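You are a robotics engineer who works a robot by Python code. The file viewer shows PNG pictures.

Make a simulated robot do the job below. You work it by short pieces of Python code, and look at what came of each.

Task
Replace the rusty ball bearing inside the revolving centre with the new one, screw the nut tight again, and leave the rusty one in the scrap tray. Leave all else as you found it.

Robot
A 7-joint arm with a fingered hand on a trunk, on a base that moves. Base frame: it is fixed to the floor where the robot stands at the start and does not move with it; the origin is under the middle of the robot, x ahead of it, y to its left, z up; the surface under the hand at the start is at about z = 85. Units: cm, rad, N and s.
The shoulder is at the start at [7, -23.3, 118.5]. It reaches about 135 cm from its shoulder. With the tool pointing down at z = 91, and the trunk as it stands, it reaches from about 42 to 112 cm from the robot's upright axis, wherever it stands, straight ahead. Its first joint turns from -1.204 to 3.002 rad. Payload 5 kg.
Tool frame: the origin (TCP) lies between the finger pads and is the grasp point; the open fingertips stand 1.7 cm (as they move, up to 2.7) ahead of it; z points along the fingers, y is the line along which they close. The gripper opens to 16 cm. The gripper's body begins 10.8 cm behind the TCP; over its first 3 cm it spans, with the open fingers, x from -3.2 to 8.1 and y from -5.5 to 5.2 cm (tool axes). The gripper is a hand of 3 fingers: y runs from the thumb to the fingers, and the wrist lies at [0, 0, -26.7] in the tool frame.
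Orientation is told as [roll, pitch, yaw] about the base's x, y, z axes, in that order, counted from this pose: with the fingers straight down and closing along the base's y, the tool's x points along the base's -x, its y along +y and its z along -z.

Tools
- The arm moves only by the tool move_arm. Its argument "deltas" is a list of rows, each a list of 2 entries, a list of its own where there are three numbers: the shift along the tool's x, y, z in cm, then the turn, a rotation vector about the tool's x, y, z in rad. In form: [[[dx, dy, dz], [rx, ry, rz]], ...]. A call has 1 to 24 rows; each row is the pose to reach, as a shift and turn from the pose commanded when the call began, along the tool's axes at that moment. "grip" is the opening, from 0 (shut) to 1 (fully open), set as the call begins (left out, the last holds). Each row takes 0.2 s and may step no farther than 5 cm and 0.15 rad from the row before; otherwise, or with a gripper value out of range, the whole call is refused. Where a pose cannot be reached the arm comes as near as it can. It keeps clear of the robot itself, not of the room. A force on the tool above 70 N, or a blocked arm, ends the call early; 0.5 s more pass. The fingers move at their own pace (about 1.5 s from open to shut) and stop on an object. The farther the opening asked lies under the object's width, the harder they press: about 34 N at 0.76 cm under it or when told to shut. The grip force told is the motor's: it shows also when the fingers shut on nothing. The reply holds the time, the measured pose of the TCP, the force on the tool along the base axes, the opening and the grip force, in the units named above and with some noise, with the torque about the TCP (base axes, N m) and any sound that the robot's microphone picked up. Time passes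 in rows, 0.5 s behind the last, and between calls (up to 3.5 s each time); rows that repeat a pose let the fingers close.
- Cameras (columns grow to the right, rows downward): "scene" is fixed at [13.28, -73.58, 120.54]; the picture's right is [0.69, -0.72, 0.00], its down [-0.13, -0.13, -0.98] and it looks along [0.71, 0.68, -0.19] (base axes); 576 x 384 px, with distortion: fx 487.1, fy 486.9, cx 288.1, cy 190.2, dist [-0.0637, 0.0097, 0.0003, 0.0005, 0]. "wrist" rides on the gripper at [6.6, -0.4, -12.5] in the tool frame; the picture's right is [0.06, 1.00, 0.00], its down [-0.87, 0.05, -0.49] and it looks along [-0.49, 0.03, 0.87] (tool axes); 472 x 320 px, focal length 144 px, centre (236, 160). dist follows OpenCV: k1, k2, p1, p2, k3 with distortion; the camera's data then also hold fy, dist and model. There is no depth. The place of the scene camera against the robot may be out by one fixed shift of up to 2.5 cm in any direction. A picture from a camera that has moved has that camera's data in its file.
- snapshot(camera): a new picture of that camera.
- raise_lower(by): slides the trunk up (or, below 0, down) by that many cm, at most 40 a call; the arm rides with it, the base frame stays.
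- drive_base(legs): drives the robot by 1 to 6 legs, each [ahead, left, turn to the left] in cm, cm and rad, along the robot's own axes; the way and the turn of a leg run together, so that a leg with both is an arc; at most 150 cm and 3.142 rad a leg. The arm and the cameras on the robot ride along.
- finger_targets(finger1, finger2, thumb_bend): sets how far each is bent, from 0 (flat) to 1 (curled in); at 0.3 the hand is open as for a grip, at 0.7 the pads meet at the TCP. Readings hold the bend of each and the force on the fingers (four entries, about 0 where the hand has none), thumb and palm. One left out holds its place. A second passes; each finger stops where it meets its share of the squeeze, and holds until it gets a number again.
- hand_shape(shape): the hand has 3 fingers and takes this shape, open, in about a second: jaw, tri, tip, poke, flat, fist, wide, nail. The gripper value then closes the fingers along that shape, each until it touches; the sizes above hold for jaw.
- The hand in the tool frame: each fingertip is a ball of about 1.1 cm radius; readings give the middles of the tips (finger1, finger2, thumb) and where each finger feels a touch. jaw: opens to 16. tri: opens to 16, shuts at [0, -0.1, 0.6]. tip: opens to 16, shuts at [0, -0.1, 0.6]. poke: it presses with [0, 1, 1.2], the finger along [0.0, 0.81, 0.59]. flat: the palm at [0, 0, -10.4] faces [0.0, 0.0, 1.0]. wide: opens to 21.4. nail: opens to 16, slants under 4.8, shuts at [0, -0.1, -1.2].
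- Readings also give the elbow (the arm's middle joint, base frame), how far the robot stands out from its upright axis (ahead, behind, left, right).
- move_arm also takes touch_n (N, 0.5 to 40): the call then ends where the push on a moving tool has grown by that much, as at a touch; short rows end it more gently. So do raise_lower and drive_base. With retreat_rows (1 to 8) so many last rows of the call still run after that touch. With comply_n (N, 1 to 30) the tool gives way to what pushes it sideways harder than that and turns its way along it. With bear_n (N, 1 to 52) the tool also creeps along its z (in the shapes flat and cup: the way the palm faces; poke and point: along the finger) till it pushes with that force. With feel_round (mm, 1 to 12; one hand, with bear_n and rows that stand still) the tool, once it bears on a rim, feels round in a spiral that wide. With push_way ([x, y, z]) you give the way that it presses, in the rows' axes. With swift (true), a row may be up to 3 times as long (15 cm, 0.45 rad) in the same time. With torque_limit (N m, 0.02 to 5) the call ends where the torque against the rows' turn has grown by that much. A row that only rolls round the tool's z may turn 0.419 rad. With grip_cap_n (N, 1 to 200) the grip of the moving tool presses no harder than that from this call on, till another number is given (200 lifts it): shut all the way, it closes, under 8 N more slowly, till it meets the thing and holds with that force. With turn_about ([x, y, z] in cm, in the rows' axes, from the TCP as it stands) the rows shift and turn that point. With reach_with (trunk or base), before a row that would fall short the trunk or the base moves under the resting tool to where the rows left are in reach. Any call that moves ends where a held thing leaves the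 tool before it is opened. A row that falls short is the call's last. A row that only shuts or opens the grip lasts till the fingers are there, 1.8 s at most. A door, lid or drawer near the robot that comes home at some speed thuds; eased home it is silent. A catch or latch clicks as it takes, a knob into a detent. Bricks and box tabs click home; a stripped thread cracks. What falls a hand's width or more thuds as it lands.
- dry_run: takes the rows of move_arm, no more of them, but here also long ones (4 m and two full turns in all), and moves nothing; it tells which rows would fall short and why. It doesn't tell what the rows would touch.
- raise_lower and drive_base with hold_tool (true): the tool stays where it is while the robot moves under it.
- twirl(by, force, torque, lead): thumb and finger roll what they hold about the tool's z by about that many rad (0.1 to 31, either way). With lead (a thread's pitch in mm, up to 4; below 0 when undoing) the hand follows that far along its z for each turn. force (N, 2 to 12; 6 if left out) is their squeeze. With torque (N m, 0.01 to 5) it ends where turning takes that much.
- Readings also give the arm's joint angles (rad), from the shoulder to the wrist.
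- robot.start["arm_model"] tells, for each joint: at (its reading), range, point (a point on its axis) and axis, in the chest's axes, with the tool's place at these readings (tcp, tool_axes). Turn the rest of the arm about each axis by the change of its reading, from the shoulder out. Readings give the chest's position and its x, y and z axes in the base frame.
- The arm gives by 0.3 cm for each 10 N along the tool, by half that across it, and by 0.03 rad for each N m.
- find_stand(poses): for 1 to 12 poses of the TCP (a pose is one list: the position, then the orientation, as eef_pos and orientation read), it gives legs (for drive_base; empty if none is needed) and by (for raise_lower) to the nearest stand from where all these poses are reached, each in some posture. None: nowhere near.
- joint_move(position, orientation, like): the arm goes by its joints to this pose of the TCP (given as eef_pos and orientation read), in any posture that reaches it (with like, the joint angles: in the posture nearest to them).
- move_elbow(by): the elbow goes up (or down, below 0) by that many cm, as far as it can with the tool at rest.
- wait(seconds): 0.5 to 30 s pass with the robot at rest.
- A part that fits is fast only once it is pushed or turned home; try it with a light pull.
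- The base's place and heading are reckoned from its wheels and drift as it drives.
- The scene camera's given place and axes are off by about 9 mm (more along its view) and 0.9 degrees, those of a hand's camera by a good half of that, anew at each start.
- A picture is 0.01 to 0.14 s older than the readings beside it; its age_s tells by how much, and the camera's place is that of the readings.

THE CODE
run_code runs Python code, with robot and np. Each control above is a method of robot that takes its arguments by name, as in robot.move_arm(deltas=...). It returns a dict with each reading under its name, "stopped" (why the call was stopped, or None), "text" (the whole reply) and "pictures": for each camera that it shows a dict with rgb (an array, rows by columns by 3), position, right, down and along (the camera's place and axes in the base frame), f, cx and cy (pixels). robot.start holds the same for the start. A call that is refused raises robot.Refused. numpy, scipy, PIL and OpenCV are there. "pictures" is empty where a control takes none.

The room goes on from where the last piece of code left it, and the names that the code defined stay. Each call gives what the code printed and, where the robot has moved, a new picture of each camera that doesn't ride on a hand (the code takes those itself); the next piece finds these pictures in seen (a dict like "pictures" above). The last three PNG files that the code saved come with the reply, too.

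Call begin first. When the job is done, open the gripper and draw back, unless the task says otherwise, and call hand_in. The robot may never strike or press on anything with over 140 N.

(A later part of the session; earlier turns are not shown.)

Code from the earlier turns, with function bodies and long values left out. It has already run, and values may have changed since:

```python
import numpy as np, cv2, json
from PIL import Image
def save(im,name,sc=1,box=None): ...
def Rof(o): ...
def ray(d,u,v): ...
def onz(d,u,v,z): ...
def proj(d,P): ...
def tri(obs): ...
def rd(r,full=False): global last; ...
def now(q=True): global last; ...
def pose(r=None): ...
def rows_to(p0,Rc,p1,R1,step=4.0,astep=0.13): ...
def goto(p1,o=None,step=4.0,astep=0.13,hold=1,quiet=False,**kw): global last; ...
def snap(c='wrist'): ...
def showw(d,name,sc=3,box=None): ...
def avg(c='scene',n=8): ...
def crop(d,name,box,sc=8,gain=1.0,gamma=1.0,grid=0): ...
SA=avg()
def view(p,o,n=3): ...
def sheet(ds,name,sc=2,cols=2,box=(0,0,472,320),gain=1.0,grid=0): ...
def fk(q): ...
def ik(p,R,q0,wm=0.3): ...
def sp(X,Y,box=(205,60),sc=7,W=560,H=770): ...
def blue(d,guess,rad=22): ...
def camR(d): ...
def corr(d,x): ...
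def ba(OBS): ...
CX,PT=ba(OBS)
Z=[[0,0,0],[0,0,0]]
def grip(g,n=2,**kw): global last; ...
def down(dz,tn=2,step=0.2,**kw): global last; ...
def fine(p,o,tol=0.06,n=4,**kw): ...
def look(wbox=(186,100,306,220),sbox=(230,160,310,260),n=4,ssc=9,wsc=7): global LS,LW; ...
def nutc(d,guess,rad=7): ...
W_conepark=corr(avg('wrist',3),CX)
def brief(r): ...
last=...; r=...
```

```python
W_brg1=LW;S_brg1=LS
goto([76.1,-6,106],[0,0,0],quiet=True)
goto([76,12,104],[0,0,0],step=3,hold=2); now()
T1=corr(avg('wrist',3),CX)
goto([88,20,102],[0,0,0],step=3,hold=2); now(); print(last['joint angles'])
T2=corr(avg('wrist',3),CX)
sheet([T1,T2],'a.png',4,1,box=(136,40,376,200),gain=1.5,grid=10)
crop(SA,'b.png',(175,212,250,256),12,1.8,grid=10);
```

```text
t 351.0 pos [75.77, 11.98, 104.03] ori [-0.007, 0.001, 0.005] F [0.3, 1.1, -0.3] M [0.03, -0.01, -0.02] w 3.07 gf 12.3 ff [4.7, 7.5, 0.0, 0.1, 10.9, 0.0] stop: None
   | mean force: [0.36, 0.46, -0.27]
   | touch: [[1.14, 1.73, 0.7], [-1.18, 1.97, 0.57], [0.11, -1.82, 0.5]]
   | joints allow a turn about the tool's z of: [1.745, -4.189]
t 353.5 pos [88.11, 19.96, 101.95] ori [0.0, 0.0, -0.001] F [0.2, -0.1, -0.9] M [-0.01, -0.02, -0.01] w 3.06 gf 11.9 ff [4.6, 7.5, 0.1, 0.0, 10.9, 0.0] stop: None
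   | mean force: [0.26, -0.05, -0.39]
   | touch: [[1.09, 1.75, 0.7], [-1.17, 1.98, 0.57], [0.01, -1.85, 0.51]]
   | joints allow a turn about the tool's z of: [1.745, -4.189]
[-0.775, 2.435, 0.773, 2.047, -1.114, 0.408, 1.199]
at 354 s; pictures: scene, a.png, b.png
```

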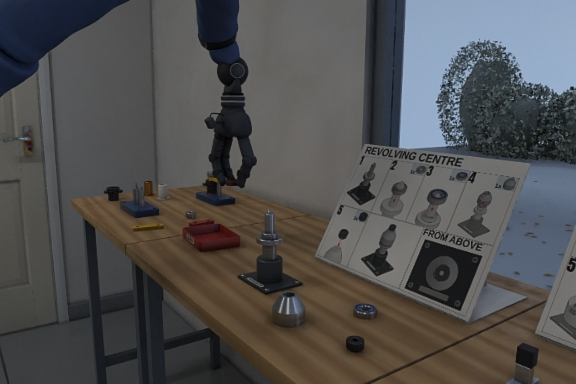

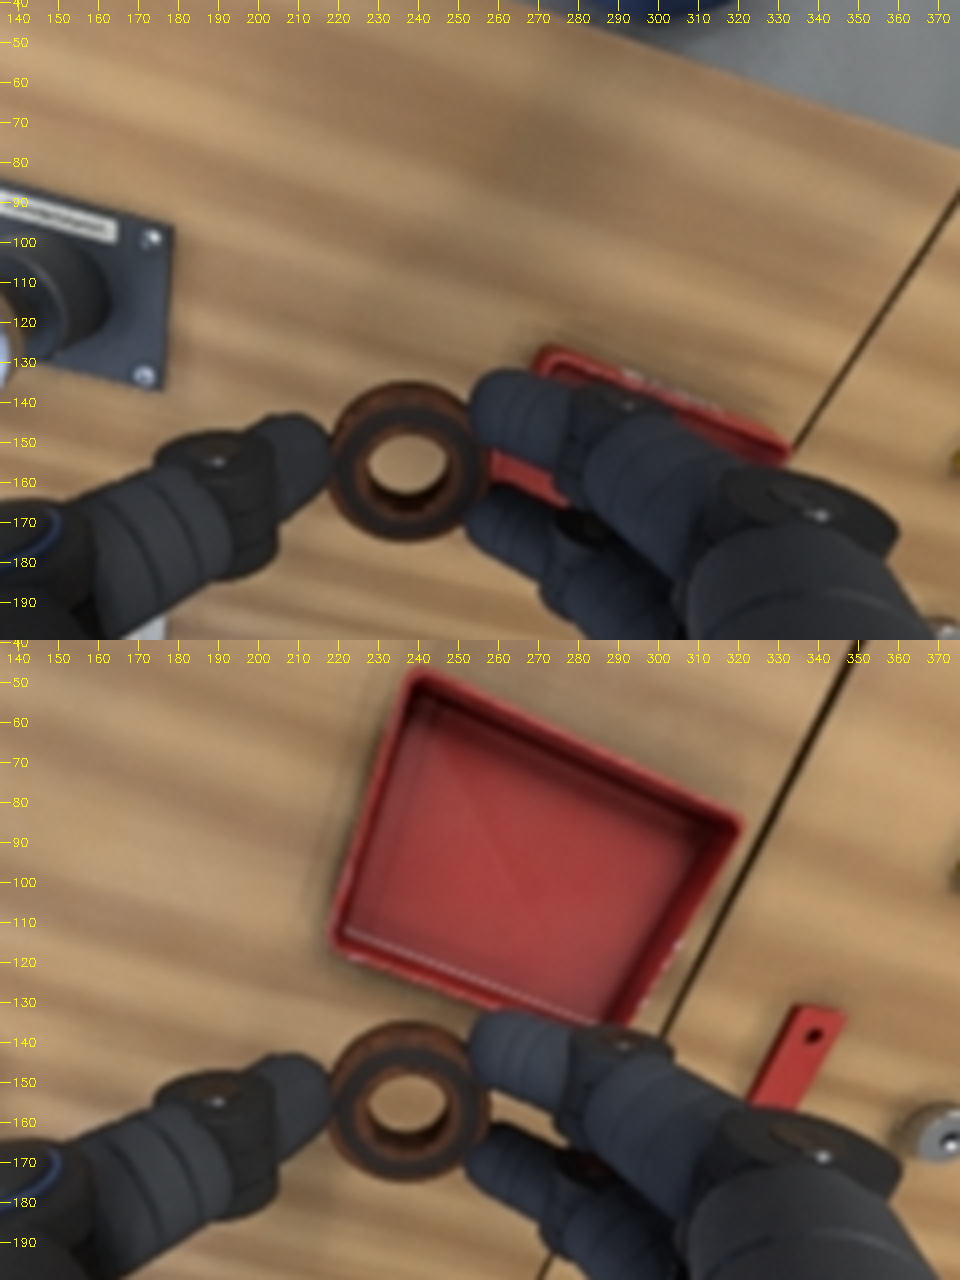

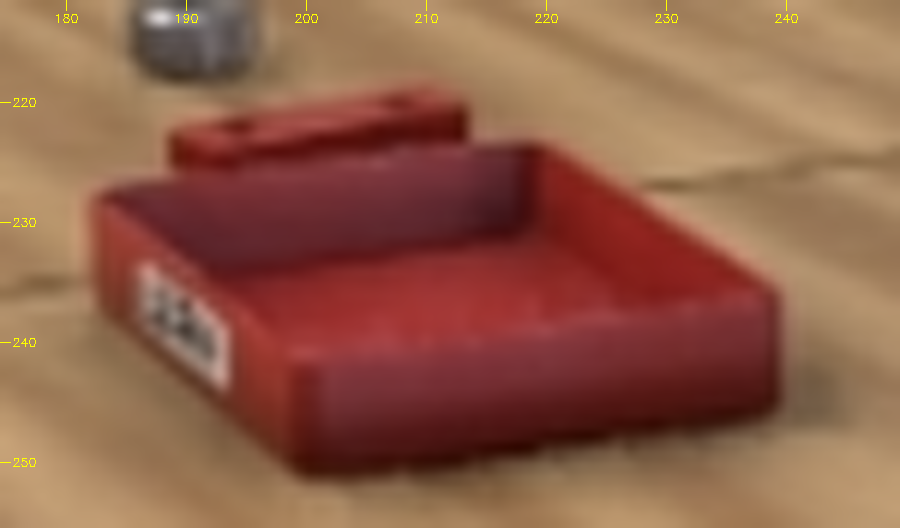

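```python
print(tri([(T1,272,125.5),(T2,239,46)]),tri([(T1,334,152),(T2,321.5,84)]))
cs=[onz(T2,*uv,87.5) for uv in ((239,46),(321.5,84),(218,116))]; print(cs)
TR=(cs[1]+cs[2])/2; print(TR, np.arctan2(*(cs[1]-cs[0])[[0,1]]))
goto([74,19,96],[0,0,-0.3],step=3,hold=2); now()
goto([70,16,92],[0,0,-0.3],step=3,hold=2); now(); print(last['joint angles'])
d=corr(avg('wrist',6),CX); g=proj(d,(cs[0]+cs[1])/2-[0,0,1.2]);print(g)
showw(dict(rgb=d['rgb'].astype(np.uint8)),'a.png',3)
```

```text
(array([77.11433113, 19.65532686, 86.50791722]), [array([ 0.7, -0.3]), array([-0.8,  0.6])]) (array([81.39071914, 33.0493606 , 88.83919827]), [array([-0.1,  0. ]), array([ 0.1, -0.1])])
[array([77.19242926, 19.77123845, 87.5       ]), array([81.39887788, 33.73800653, 87.5       ]), array([87.56371847, 16.61220535, 87.5       ])]
[84.48129817 25.17510594 87.5       ] 0.2925349027522276
t 355.8 pos [73.97, 19.06, 95.92] ori [-0.003, -0.002, -0.302] F [-0.2, 0.1, -1.2] M [0.02, -0.01, -0.01] w 3.15 gf 11.4 ff [5.5, 7.2, 0.0, 0.0, 11.6, 0.1] stop: None
   | mean force: [-0.95, -0.01, -0.98]
   | touch: [[1.09, 1.84, 0.59], [-1.18, 1.99, 0.6], [0.09, -1.79, 0.51]]
   | joints allow a turn about the tool's z of: [1.222, -4.538]
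t 357.4 pos [70.04, 16.09, 91.91] ori [0.001, 0.0, -0.301] F [1.3, -0.7, -1.3] M [-0.01, -0.02, -0.05] w 3.15 gf 12.2 ff [5.4, 7.2, 0.0, 0.0, 11.4, 0.0] stop: None
   | mean force: [-0.15, -0.15, -0.57]
   | touch: [[1.13, 1.79, 0.59], [-1.17, 2.07, 0.59], [0.1, -1.78, 0.5]]
   | joints allow a turn about the tool's z of: [1.222, -4.538]
[-0.784, 2.206, 0.695, 2.449, -1.117, 0.129, 1.646]
[318.35619621 175.54199078]
at 358 s; pictures: scene, a.png
```

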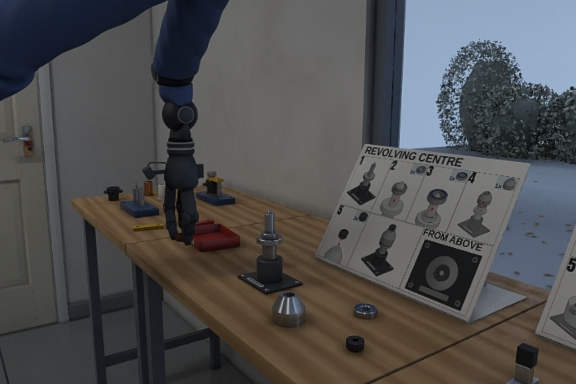

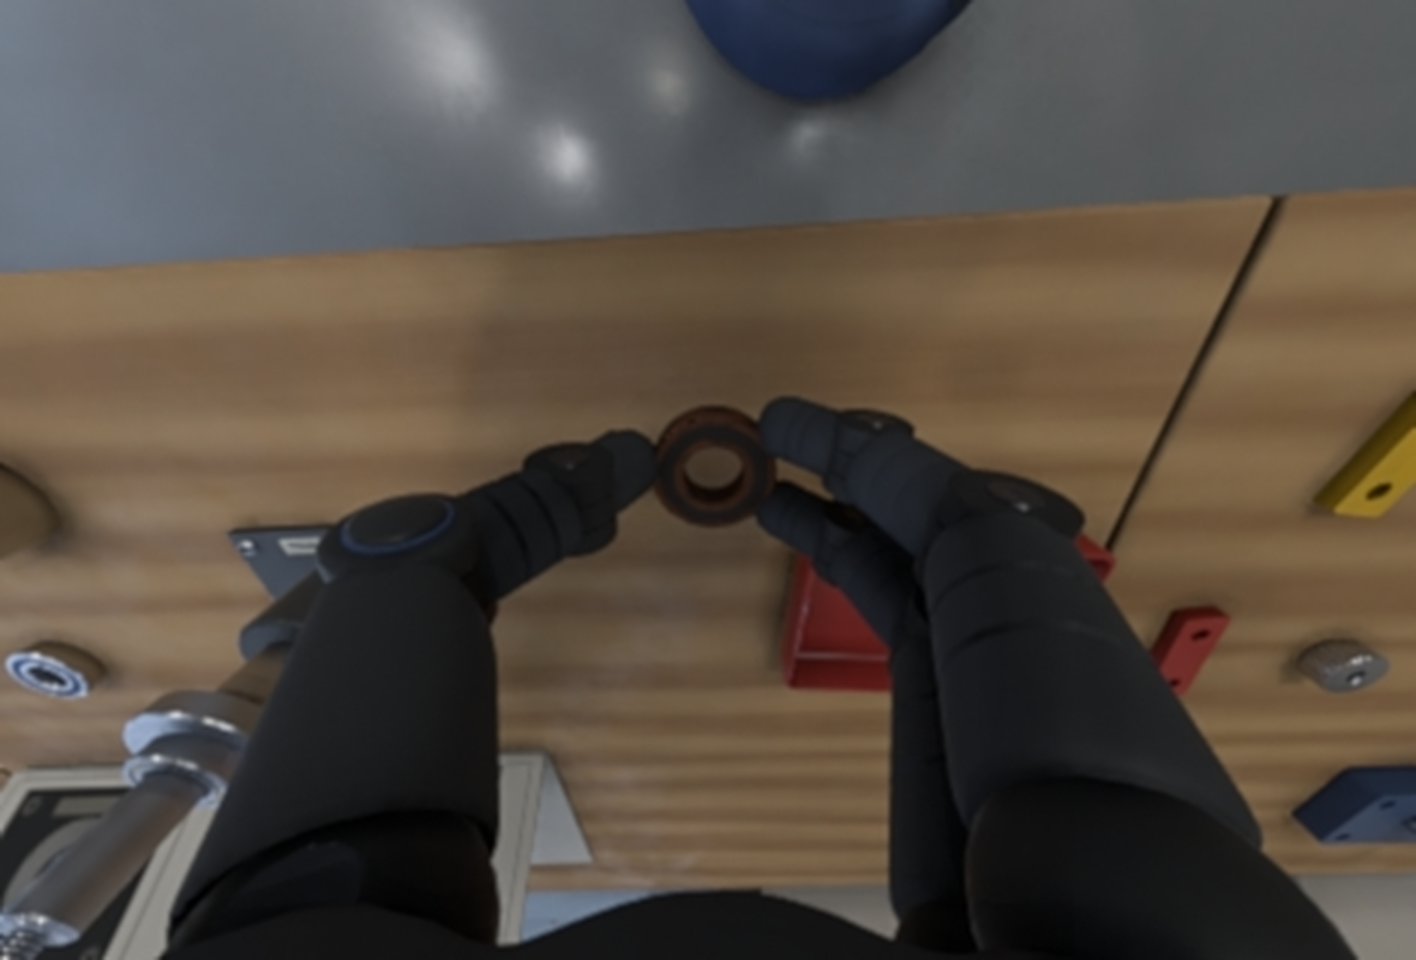

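```python
goto([74,19,95],[0,0,-0.3],step=3,quiet=True)
goto([84.4,25.0,94],[0,0,-0.3],step=3,hold=2); print(last['joint angles'])
goto([84.4,25.0,88.6],[0,0,-0.3],step=0.6,hold=2,touch_n=3); print(last['joint angles'])
if not last['stopped']: r=rd(down(2.2,2,0.1))
look(wbox=(156,80,336,220),wsc=5,sbox=(170,180,260,260),ssc=8)
```

```text
t 360.8 pos [84.34, 25.13, 93.85] ori [0.001, 0.001, -0.301] F [0.6, -0.9, -0.4] M [0.01, 0.02, 0.06] w 3.15 gf 11.8 ff [5.5, 7.1, 0.0, 0.1, 11.3, 0.1] stop: None
   | mean force: [0.08, 0.31, -0.49]
   | touch: [[1.14, 1.8, 0.59], [-1.24, 2.08, 0.58], [0.08, -1.78, 0.57]]
   | joints allow a turn about the tool's z of: [1.396, -4.538]
[-0.902, 2.471, 0.808, 2.149, -1.044, 0.262, 1.653]
t 363.4 pos [84.44, 24.84, 88.8] ori [0.001, 0.001, -0.301] F [0.4, -0.1, -0.4] M [0.03, 0.01, 0.02] w 3.15 gf 12.2 ff [5.5, 7.0, 0.0, 0.1, 11.3, 0.1] stop: None
   | mean force: [0.4, 0.15, -0.91]
   | touch: [[1.1, 1.85, 0.64], [-1.22, 1.96, 0.67], [0.12, -1.7, 0.48]]
   | joints allow a turn about the tool's z of: [1.396, -4.538]
[-0.986, 2.477, 0.787, 2.138, -1.007, 0.176, 1.646]
t 367.3 pos [84.47, 24.82, 87.39] ori [0.001, 0.001, -0.301] F [0.2, 0.0, -0.3] M [0.01, 0.01, -0.01] w 3.2 gf 12.3 ff [5.3, 7.6, 0.0, 0.1, 11.7, 0.0] stop: stopped in row 17: the force on the tool changed by as much as was asked; the commanded pose now lies on the row's line, as far along as the tool got
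   | touch: [[1.16, 1.81, 0.55], [-1.24, 2.04, 0.62], [0.07, -1.8, 0.56]]
   | joints allow a turn about the tool's z of: [1.396, -4.538]
   | stopped in row 17: the force on the tool changed by as much as was asked; the commanded pose now lies on the row's line, as far along as the tool got
at 367 s; pictures: scene, a.png
```

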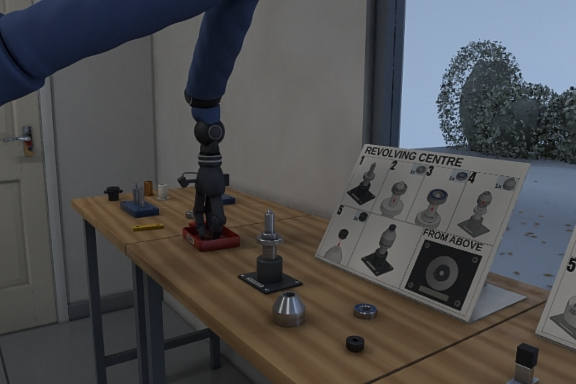

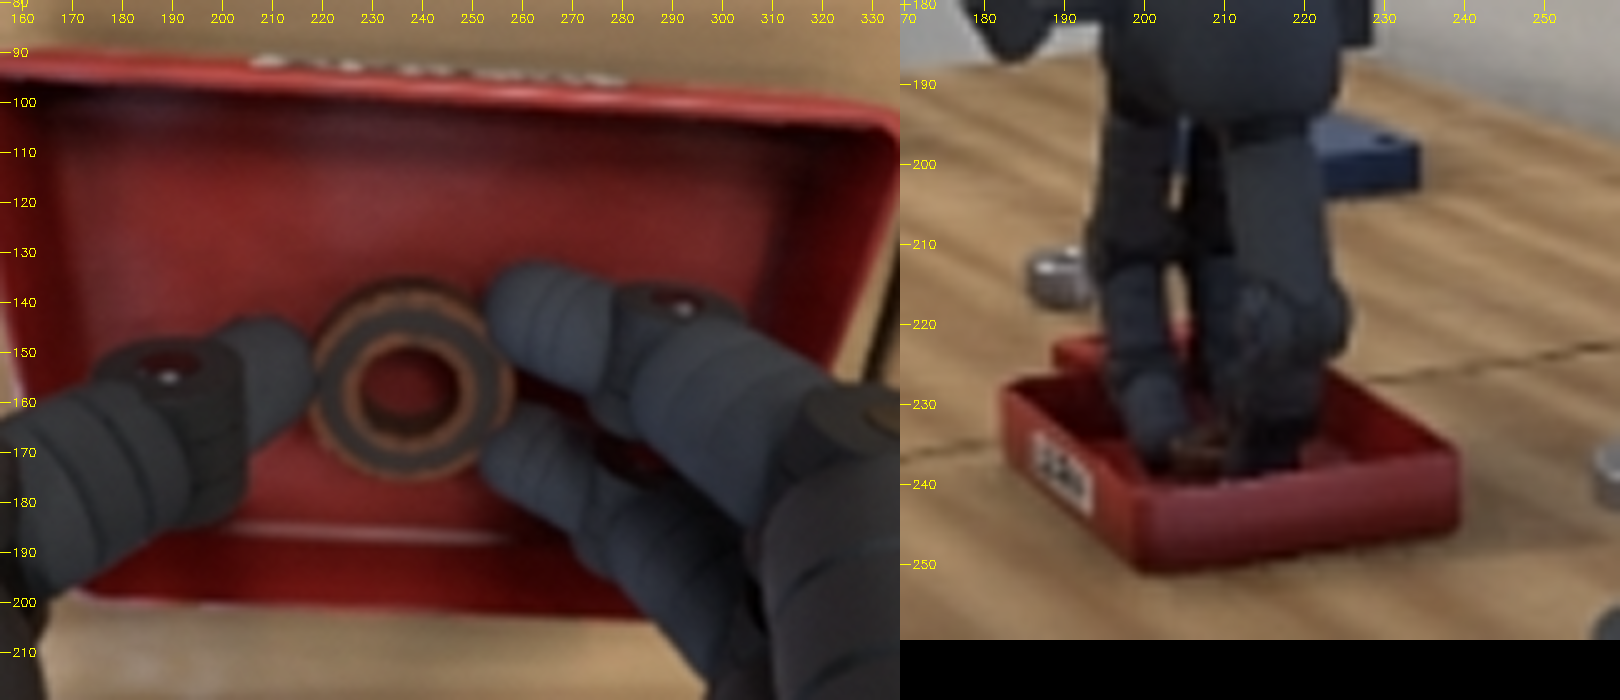

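```python
r=rd(grip(0.29,3)); now()
goto([84.4,24.9,96],[0,0,-0.3],step=1.5,quiet=True)
grip(0.7,1);now()
goto([71,27,93],[0,0,-0.3],step=3,hold=2); now()
d=corr(avg('wrist',6),CX)
a=crop(d,None,(156,90,316,230),7,1.6); Image.fromarray(a[::-1,::-1]).save('a.png')
```

```text
t 369.2 pos [84.49, 24.81, 87.38] ori [0.001, 0.0, -0.301] F [0.3, 1.0, 1.6] M [0.02, -0.01, -0.01] w 4.58 gf 0.0 ff [0.0, 0.0, 0.0, 0.0, 0.5, 0.0] stop: None
   | mean force: [-0.13, -0.08, 0.39]
   | touch: [-, -, [-0.05, -3.87, 1.87]]
   | joints allow a turn about the tool's z of: [1.396, -4.538]
t 374.7 pos [71.22, 26.97, 92.97] ori [0.003, -0.001, -0.293] F [0.4, 0.3, -0.2] M [-0.04, 0.02, 0.01] w 11.05 gf 0.0 ff [0.0, 0.0, 0.1, 0.0, 0.1, 0.0] stop: None
   | mean force: [-0.36, -0.39, -0.46]
   | joints allow a turn about the tool's z of: [1.047, -4.887]
at 375 s; pictures: scene, a.png
```

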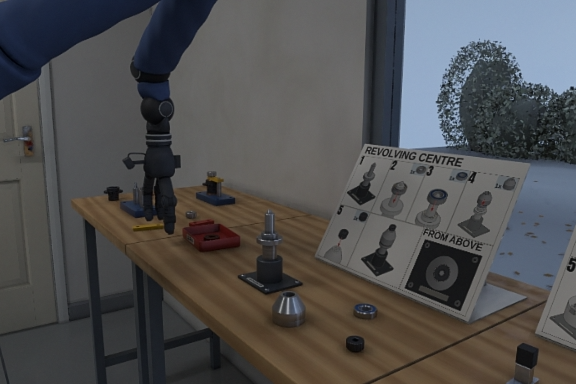

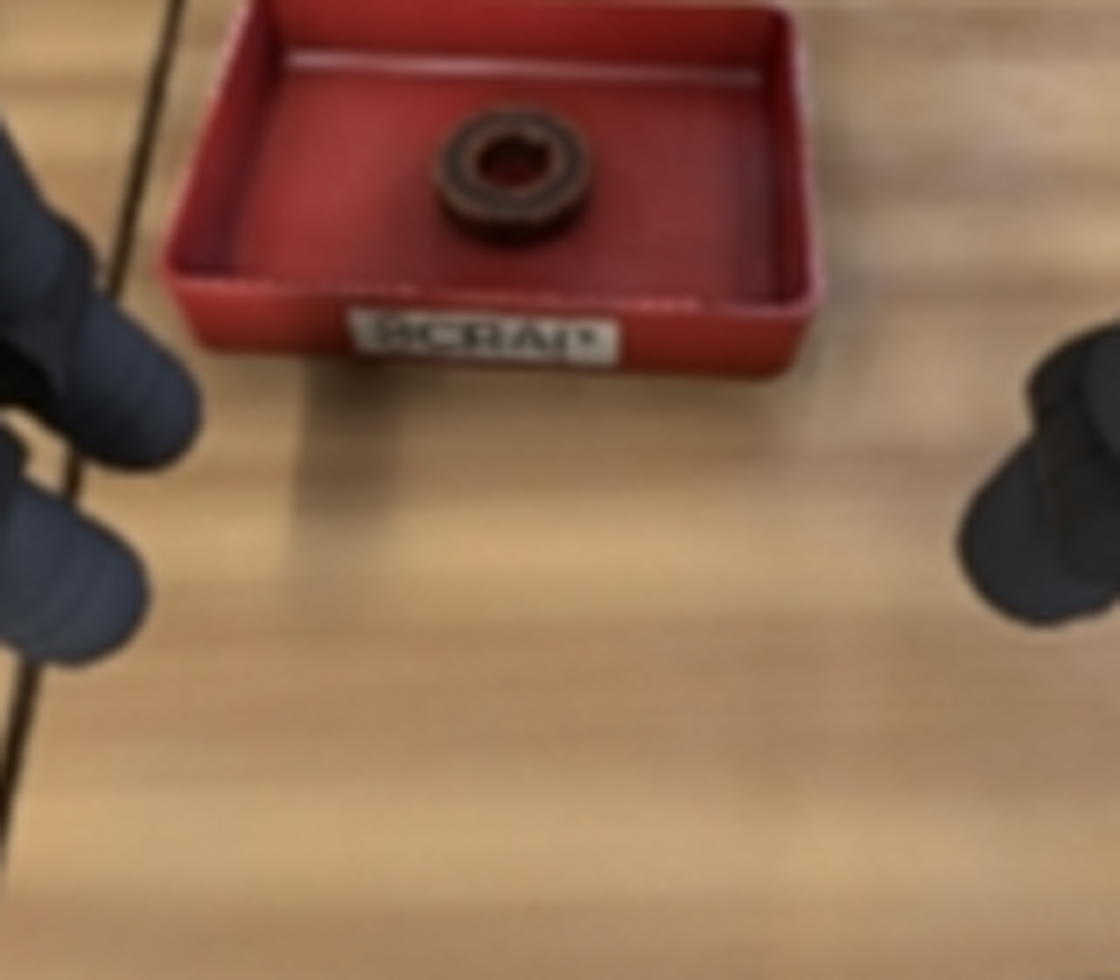

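```python
goto([71,24,106],[0,0,-0.2],quiet=True)
grip(0.35,1); now()
goto([72,-10,107],[0,0,0],quiet=True)
goto([77.1,-29.15,105],[0,0,0],quiet=True)
fine(np.array([77.1,-29.15,89.5]),[0,0,0],step=3)
look(wbox=(186,100,306,220),sbox=(325,250,405,330))
c=blue(LW,proj(LW,PT['G']),24); print(c,onz(LW,*c,86.15))
```

```text
t 389.3 pos [77.03, -29.26, 89.56] ori [0.004, -0.004, 0.002] F [0.3, 0.2, -0.1] M [-0.04, 0.05, 0.02] w 5.64 gf 0.1 ff [0.0, 0.0, 0.1, 0.0, 0.0, 0.0] stop: None
   | mean force: [0.26, -0.03, -0.09]
(np.float64(237.8021498081286), np.float64(143.56400661479424)) [ 77.20797077 -28.97370459  86.15      ]
at 389 s; pictures: scene, a.png
```

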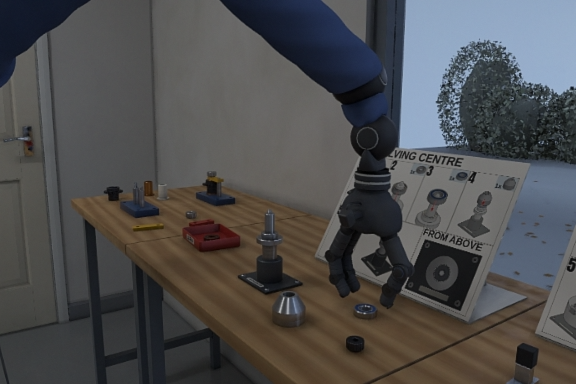

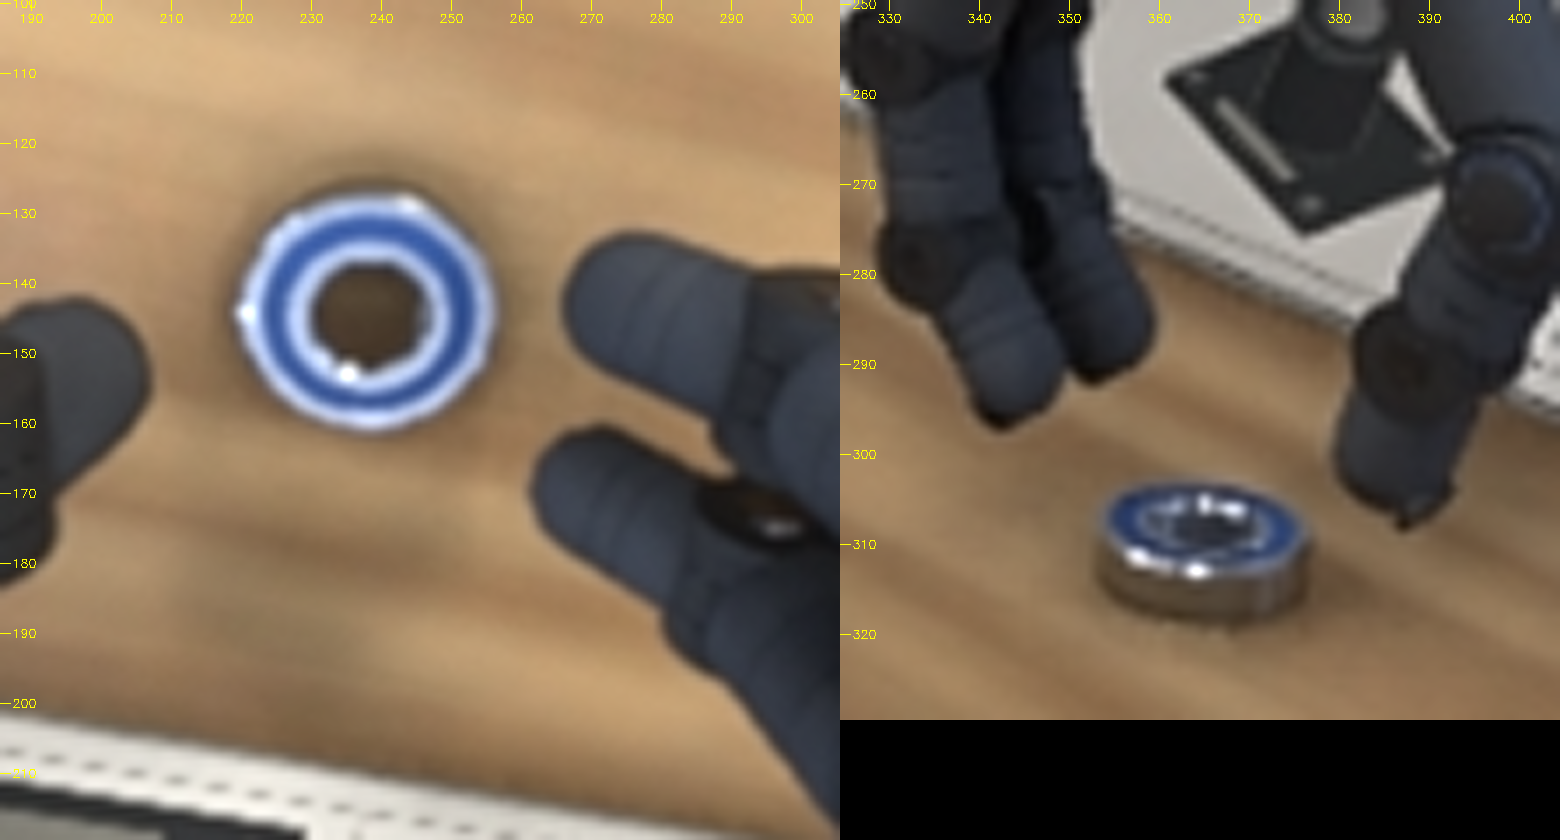

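```python
grip(0.3,1); now()
fine(np.array([77.15,-29.1,87.6]),[0,0,0],step=0.5,touch_n=3)
r=rd(down(1.4,2.5,0.1))
r=rd(robot.move_arm(deltas=[Z]*6,bear_n=3))
r=rd(robot.move_arm(deltas=[Z]*10,grip=0,grip_cap_n=7,bear_n=3))
r=rd(robot.wait(seconds=1)); print(r['fingertips'])
look(wbox=(186,100,306,220),sbox=(325,250,405,330))
```

```text
t 396.9 pos [77.16, -29.17, 87.72] ori [-0.006, 0.001, 0.0] F [0.0, -0.2, -0.5] M [0.01, -0.03, 0.0] w 4.76 gf 0.1 ff [0.1, 0.1, 0.1, 0.1, 0.1, 0.0] stop: None
   | mean force: [-0.4, 0.03, 0.2]
t 399.5 pos [77.26, -29.07, 87.0] ori [-0.004, 0.0, 0.0] F [0.0, 0.4, 0.9] M [0.01, 0.02, -0.05] w 4.76 gf 0.0 ff [0.1, 0.4, 0.0, 0.1, 0.0, 0.1] stop: stopped in row 10: the force on the tool changed by as much as was asked; the commanded pose now lies on the row's line, as far along as the tool got
   | touch: [-, [-1.6, 3.46, 1.83], -]
   | joints allow a turn about the tool's z of: [2.793, -3.665]
   | stopped in row 10: the force on the tool changed by as much as was asked; the commanded pose now lies on the row's line, as far along as the tool got
t 401.0 pos [77.3, -29.1, 86.79] ori [-0.002, 0.001, 0.001] F [-1.3, 0.9, 2.7] M [0.08, 0.04, 0.02] w 4.81 gf 0.0 ff [1.1, 1.7, 0.0, 0.0, 0.2, 0.0] stop: None
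   | mean force: [0.05, 0.08, 2.61]
   | touch: [[1.41, 3.26, 1.79], [-1.56, 3.36, 1.84], -]
   | joints allow a turn about the tool's z of: [2.793, -3.665]
t 403.2 pos [77.34, -29.11, 86.78] ori [-0.003, 0.001, 0.001] F [-0.3, -0.1, 3.5] M [0.05, -0.02, 0.0] w 3.33 gf 6.9 ff [3.6, 3.4, 0.0, 0.0, 6.4, 0.0] stop: None
   | mean force: [0.06, -0.33, 2.68]
   | touch: [[1.02, 2.15, 0.98], [-1.17, 2.07, 0.93], [0.0, -2.02, 0.92]]
   | joints allow a turn about the tool's z of: [2.793, -3.665]
t 404.2 pos [77.33, -29.09, 86.78] ori [-0.005, -0.001, 0.001] F [0.1, -0.9, 5.1] M [-0.05, 0.0, -0.02] w 3.36 gf 7.4 ff [4.3, 4.1, 0.0, 0.0, 7.8, 0.1] stop: None
   | mean force: [0.35, -0.89, 4.83]
   | touch: [[1.16, 2.17, 1.13], [-1.28, 2.18, 1.04], [0.03, -2.15, 1.06]]
[[1.51, 2.69, 0.59], [-1.54, 2.83, 0.58], [0.03, -2.65, 0.43]]
at 404 s; pictures: scene, a.png
```

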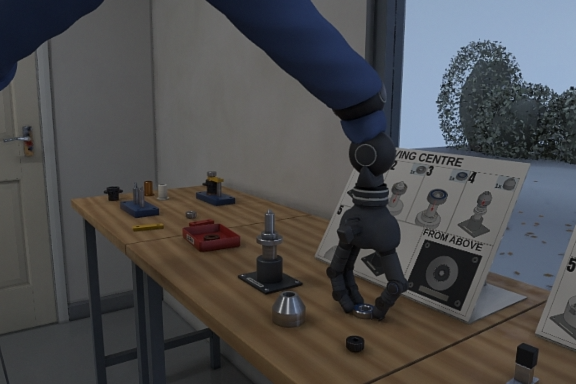

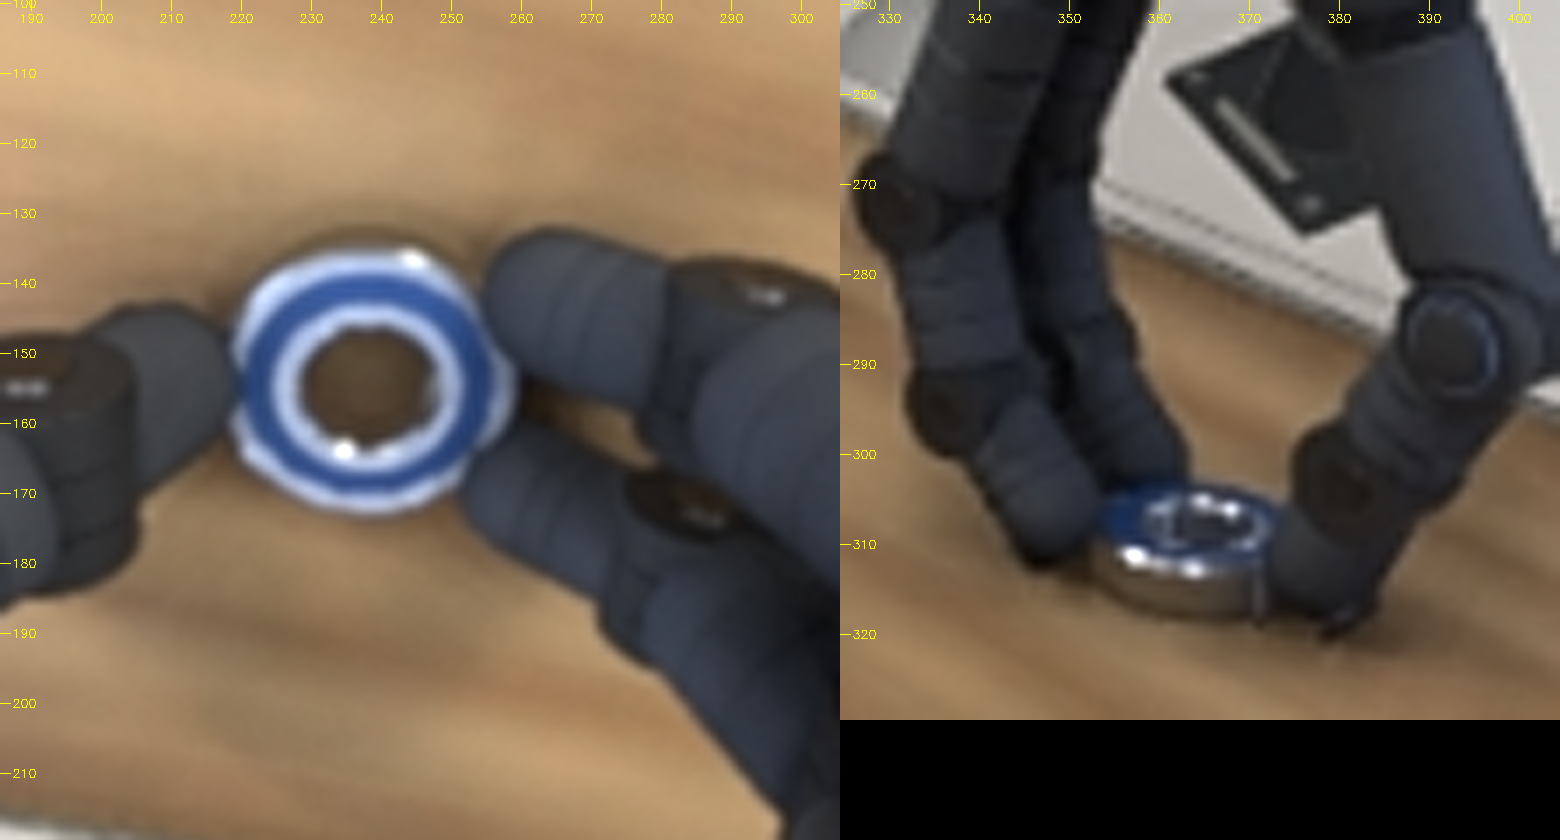

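```python
W_nb0=LW
r=rd(robot.move_arm(deltas=[[[0,0,-0.2*i],[0,0,0]] for i in (1,2,3,4,5,6,6,6)]))
r=rd(robot.wait(seconds=2)); print(r['fingertips'])
look(wbox=(186,100,306,220),sbox=(325,250,405,330))
print(blue(W_nb0,(238,154),24),blue(LW,(238,154),24))
```

```text
t 405.9 pos [77.16, -29.11, 87.84] ori [-0.005, 0.001, 0.001] F [0.3, 0.4, -1.0] M [-0.01, -0.04, 0.02] w 3.35 gf 7.2 ff [2.6, 2.7, 0.0, 0.0, 5.3, 0.1] stop: None
   | mean force: [0.24, -0.37, -0.25]
   | touch: [[1.02, 1.93, 0.72], [-1.01, 1.98, 0.78], [0.03, -1.78, 0.61]]
   | joints allow a turn about the tool's z of: [2.793, -3.665]
t 407.9 pos [77.16, -29.1, 87.84] ori [-0.005, 0.001, 0.001] F [-0.5, 0.4, -1.0] M [0.02, -0.01, -0.04] w 3.35 gf 7.1 ff [2.6, 2.8, 0.1, 0.0, 5.3, 0.1] stop: None
   | mean force: [-0.08, -0.07, -0.7]
   | touch: [[1.0, 1.95, 0.69], [-1.07, 1.99, 0.73], [0.13, -1.79, 0.69]]
[[1.51, 2.69, 0.59], [-1.54, 2.83, 0.58], [0.03, -2.65, 0.43]]
(np.float64(237.50341718539434), np.float64(153.01113392799846)) (np.float64(237.59064239506543), np.float64(152.91444260568676))
at 408 s; pictures: scene, a.png
```

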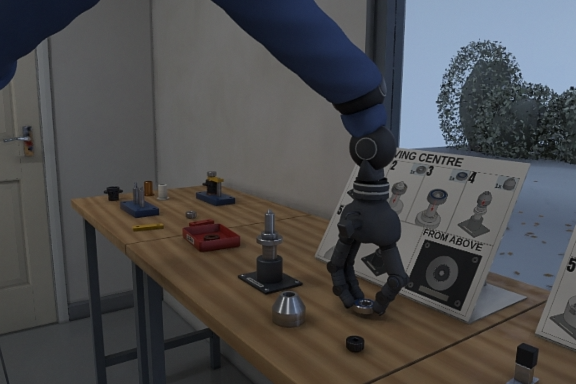

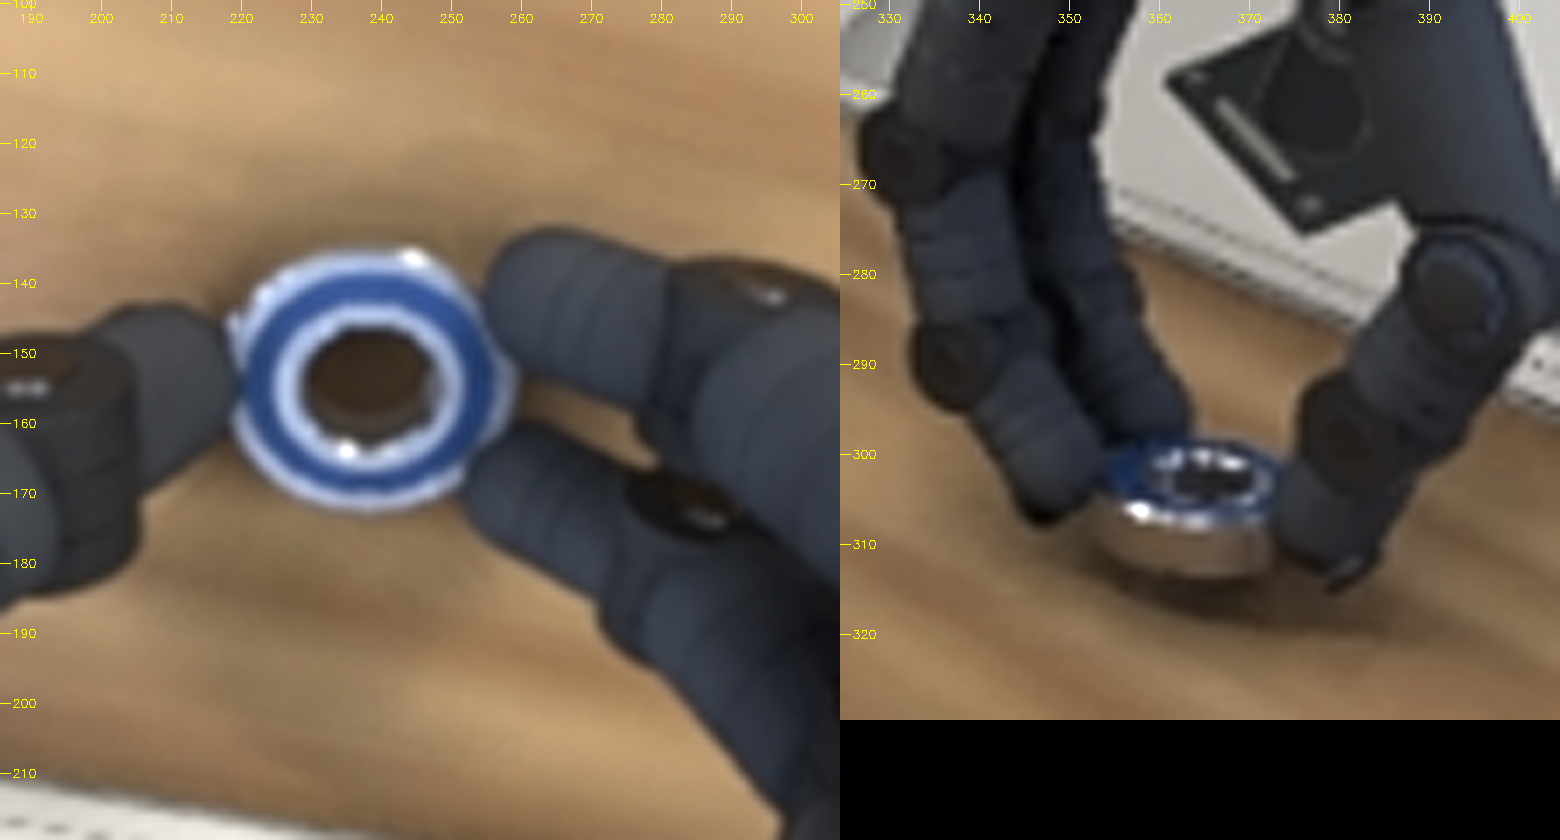

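```python
r=rd(grip(0,3,grip_cap_n=10)); r=rd(robot.wait(seconds=3))
c=blue(avg('wrist',3),(238,154),24); print(c)
if abs(c[1]-152.9)<0.6 and r['width']>3.1:
    goto([77.1,-29.1,96],[0,0,0],step=1.5,quiet=True); print(last['width'])
    goto([77.1,-27,105],[0,0,0],step=2,quiet=True); print(last['width'])
    goto([76.1,-6,105],[0,0,0],step=2,quiet=True); print(last['width'])
    fine(np.array([76.05,-6,103.3]),[0,0,0],step=1)
look()
print(blue(LW,(238,154),24))
```

```text
t 408.6 pos [77.16, -29.1, 87.84] ori [-0.005, 0.001, 0.001] F [-0.7, 1.2, -0.9] M [-0.01, 0.01, -0.01] w 3.15 gf 10.2 ff [3.8, 4.1, 0.0, 0.1, 7.5, 0.0] stop: None
   | mean force: [-0.06, 0.16, -0.55]
   | touch: [[1.02, 1.94, 0.67], [-1.17, 2.01, 0.72], [0.16, -1.76, 0.84]]
   | joints allow a turn about the tool's z of: [2.793, -3.665]
t 411.6 pos [77.16, -29.1, 87.84] ori [-0.005, 0.001, 0.001] F [-0.1, -0.2, -1.4] M [-0.03, 0.03, 0.0] w 3.15 gf 10.0 ff [3.7, 4.0, 0.0, 0.0, 7.4, 0.1] stop: None
   | mean force: [-0.06, 0.08, -0.79]
   | touch: [[0.96, 1.94, 0.75], [-1.1, 1.95, 0.7], [0.08, -1.77, 0.85]]
(np.float64(237.39793540907215), np.float64(152.6005819203371))
3.16
3.16
3.15
t 422.6 pos [76.1, -6.07, 103.31] ori [-0.004, -0.003, 0.002] F [0.2, 0.2, -0.3] M [0.02, -0.03, 0.0] w 3.06 gf 10.4 ff [0.0, 0.1, 0.0, 0.0, 0.0, 0.0] stop: None
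   | mean force: [0.19, 0.39, -0.57]
(np.float64(237.04079624734155), np.float64(152.8624853411779))
at 423 s; pictures: scene, a.png
```

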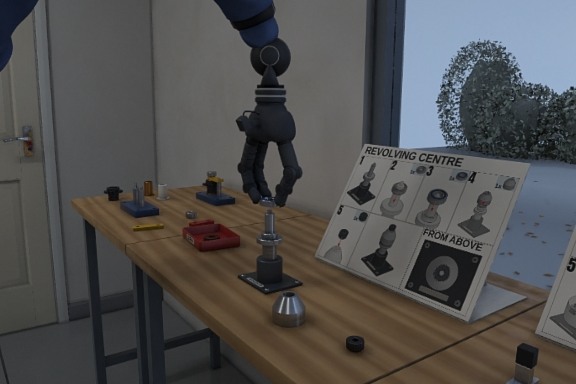

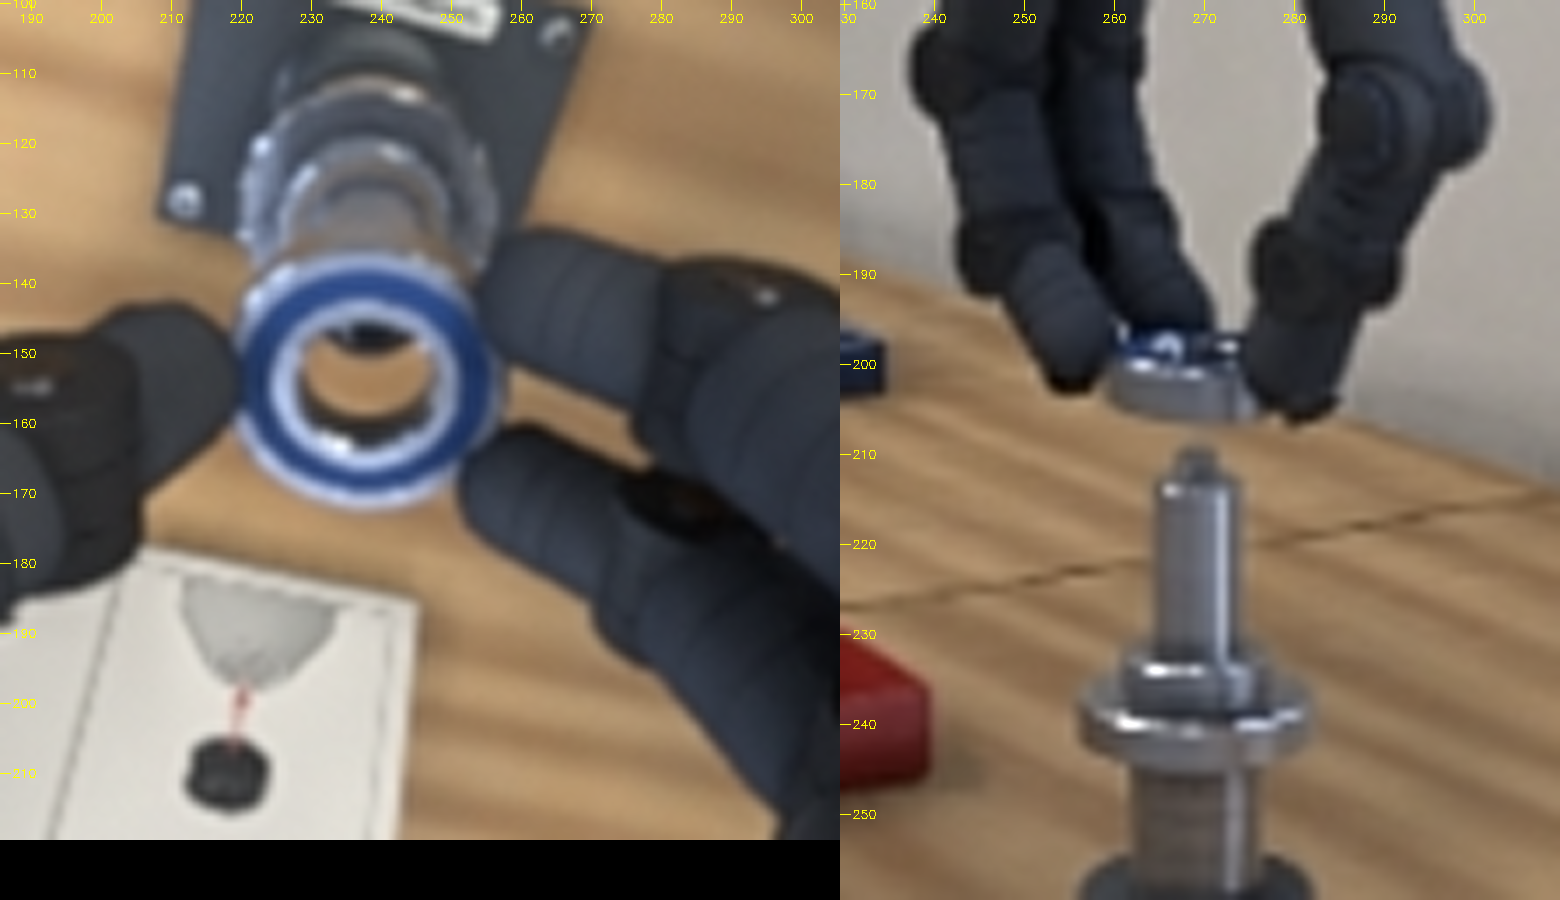

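```python
r=rd(down(2.6,2,0.13))
r=now(False)
look()
```

```text
t 423.3 pos [76.1, -6.08, 103.33] ori [-0.004, -0.003, 0.002] F [-0.1, -0.3, 0.6] M [-0.03, -0.02, -0.02] w 1.46 gf 0.1 ff [0.0, 0.0, 0.1, 0.0, 0.0, 0.0] stop: stopped in row 1: the held thing left the tool; the commanded pose is now the measured one
   | joints allow a turn about the tool's z of: [2.269, -3.84]
   | stopped in row 1: the held thing left the tool; the commanded pose is now the measured one
t 423.9 pos [76.1, -6.07, 103.33] ori [-0.004, -0.003, 0.0] F [-0.1, -1.1, -0.3] M [0.0, -0.02, -0.01] w 0.01 gf 1.0 ff [0.0, 0.0, 0.1, 0.1, 0.0, 0.1] stop: None
   | mean force: [0.15, -0.14, -0.07]
at 424 s; pictures: scene, a.png
```

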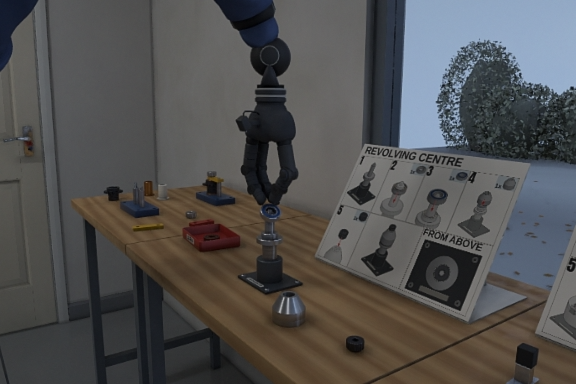

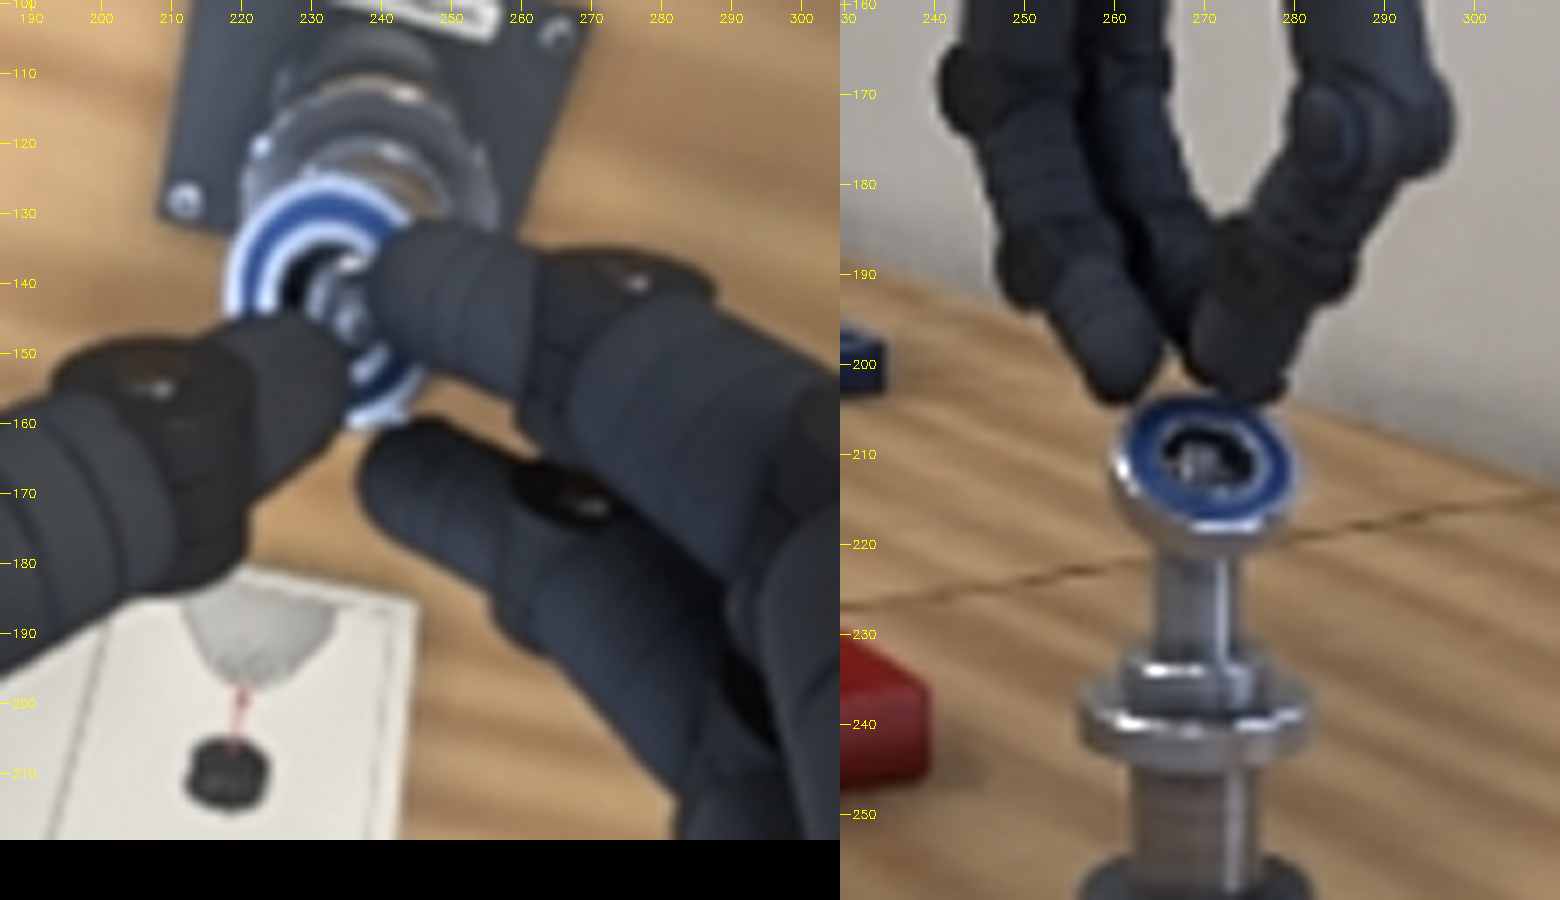

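```python
r=rd(robot.move_arm(deltas=[[[0,0,-0.5*i],[0,0,0]] for i in (1,2,3,4,5,5)]))
grip(0.45,2);now()
fine(np.array([76.1,-6,104.8]),[0,0,0],step=1)
look(wbox=(206,110,266,170),wsc=14,sbox=(249,190,289,245),ssc=16,n=8)
V=[LW];SV=LS
```

```text
t 425.3 pos [75.89, -6.08, 105.66] ori [-0.004, -0.003, 0.002] F [0.9, 0.4, 0.0] M [-0.02, 0.02, 0.02] w 0.01 gf 9.7 ff [0.0, 0.0, 0.0, 0.1, 0.0, 0.0] stop: None
   | joints allow a turn about the tool's z of: [2.269, -3.84]
t 432.2 pos [76.04, -5.98, 104.85] ori [-0.001, -0.001, 0.001] F [-0.6, -0.5, 0.7] M [0.04, 0.0, 0.0] w 7.2 gf 0.0 ff [0.0, 0.1, 0.1, 0.0, 0.1, 0.0] stop: None
   | mean force: [-0.29, -0.03, 0.42]
at 432 s; pictures: scene, a.png
```

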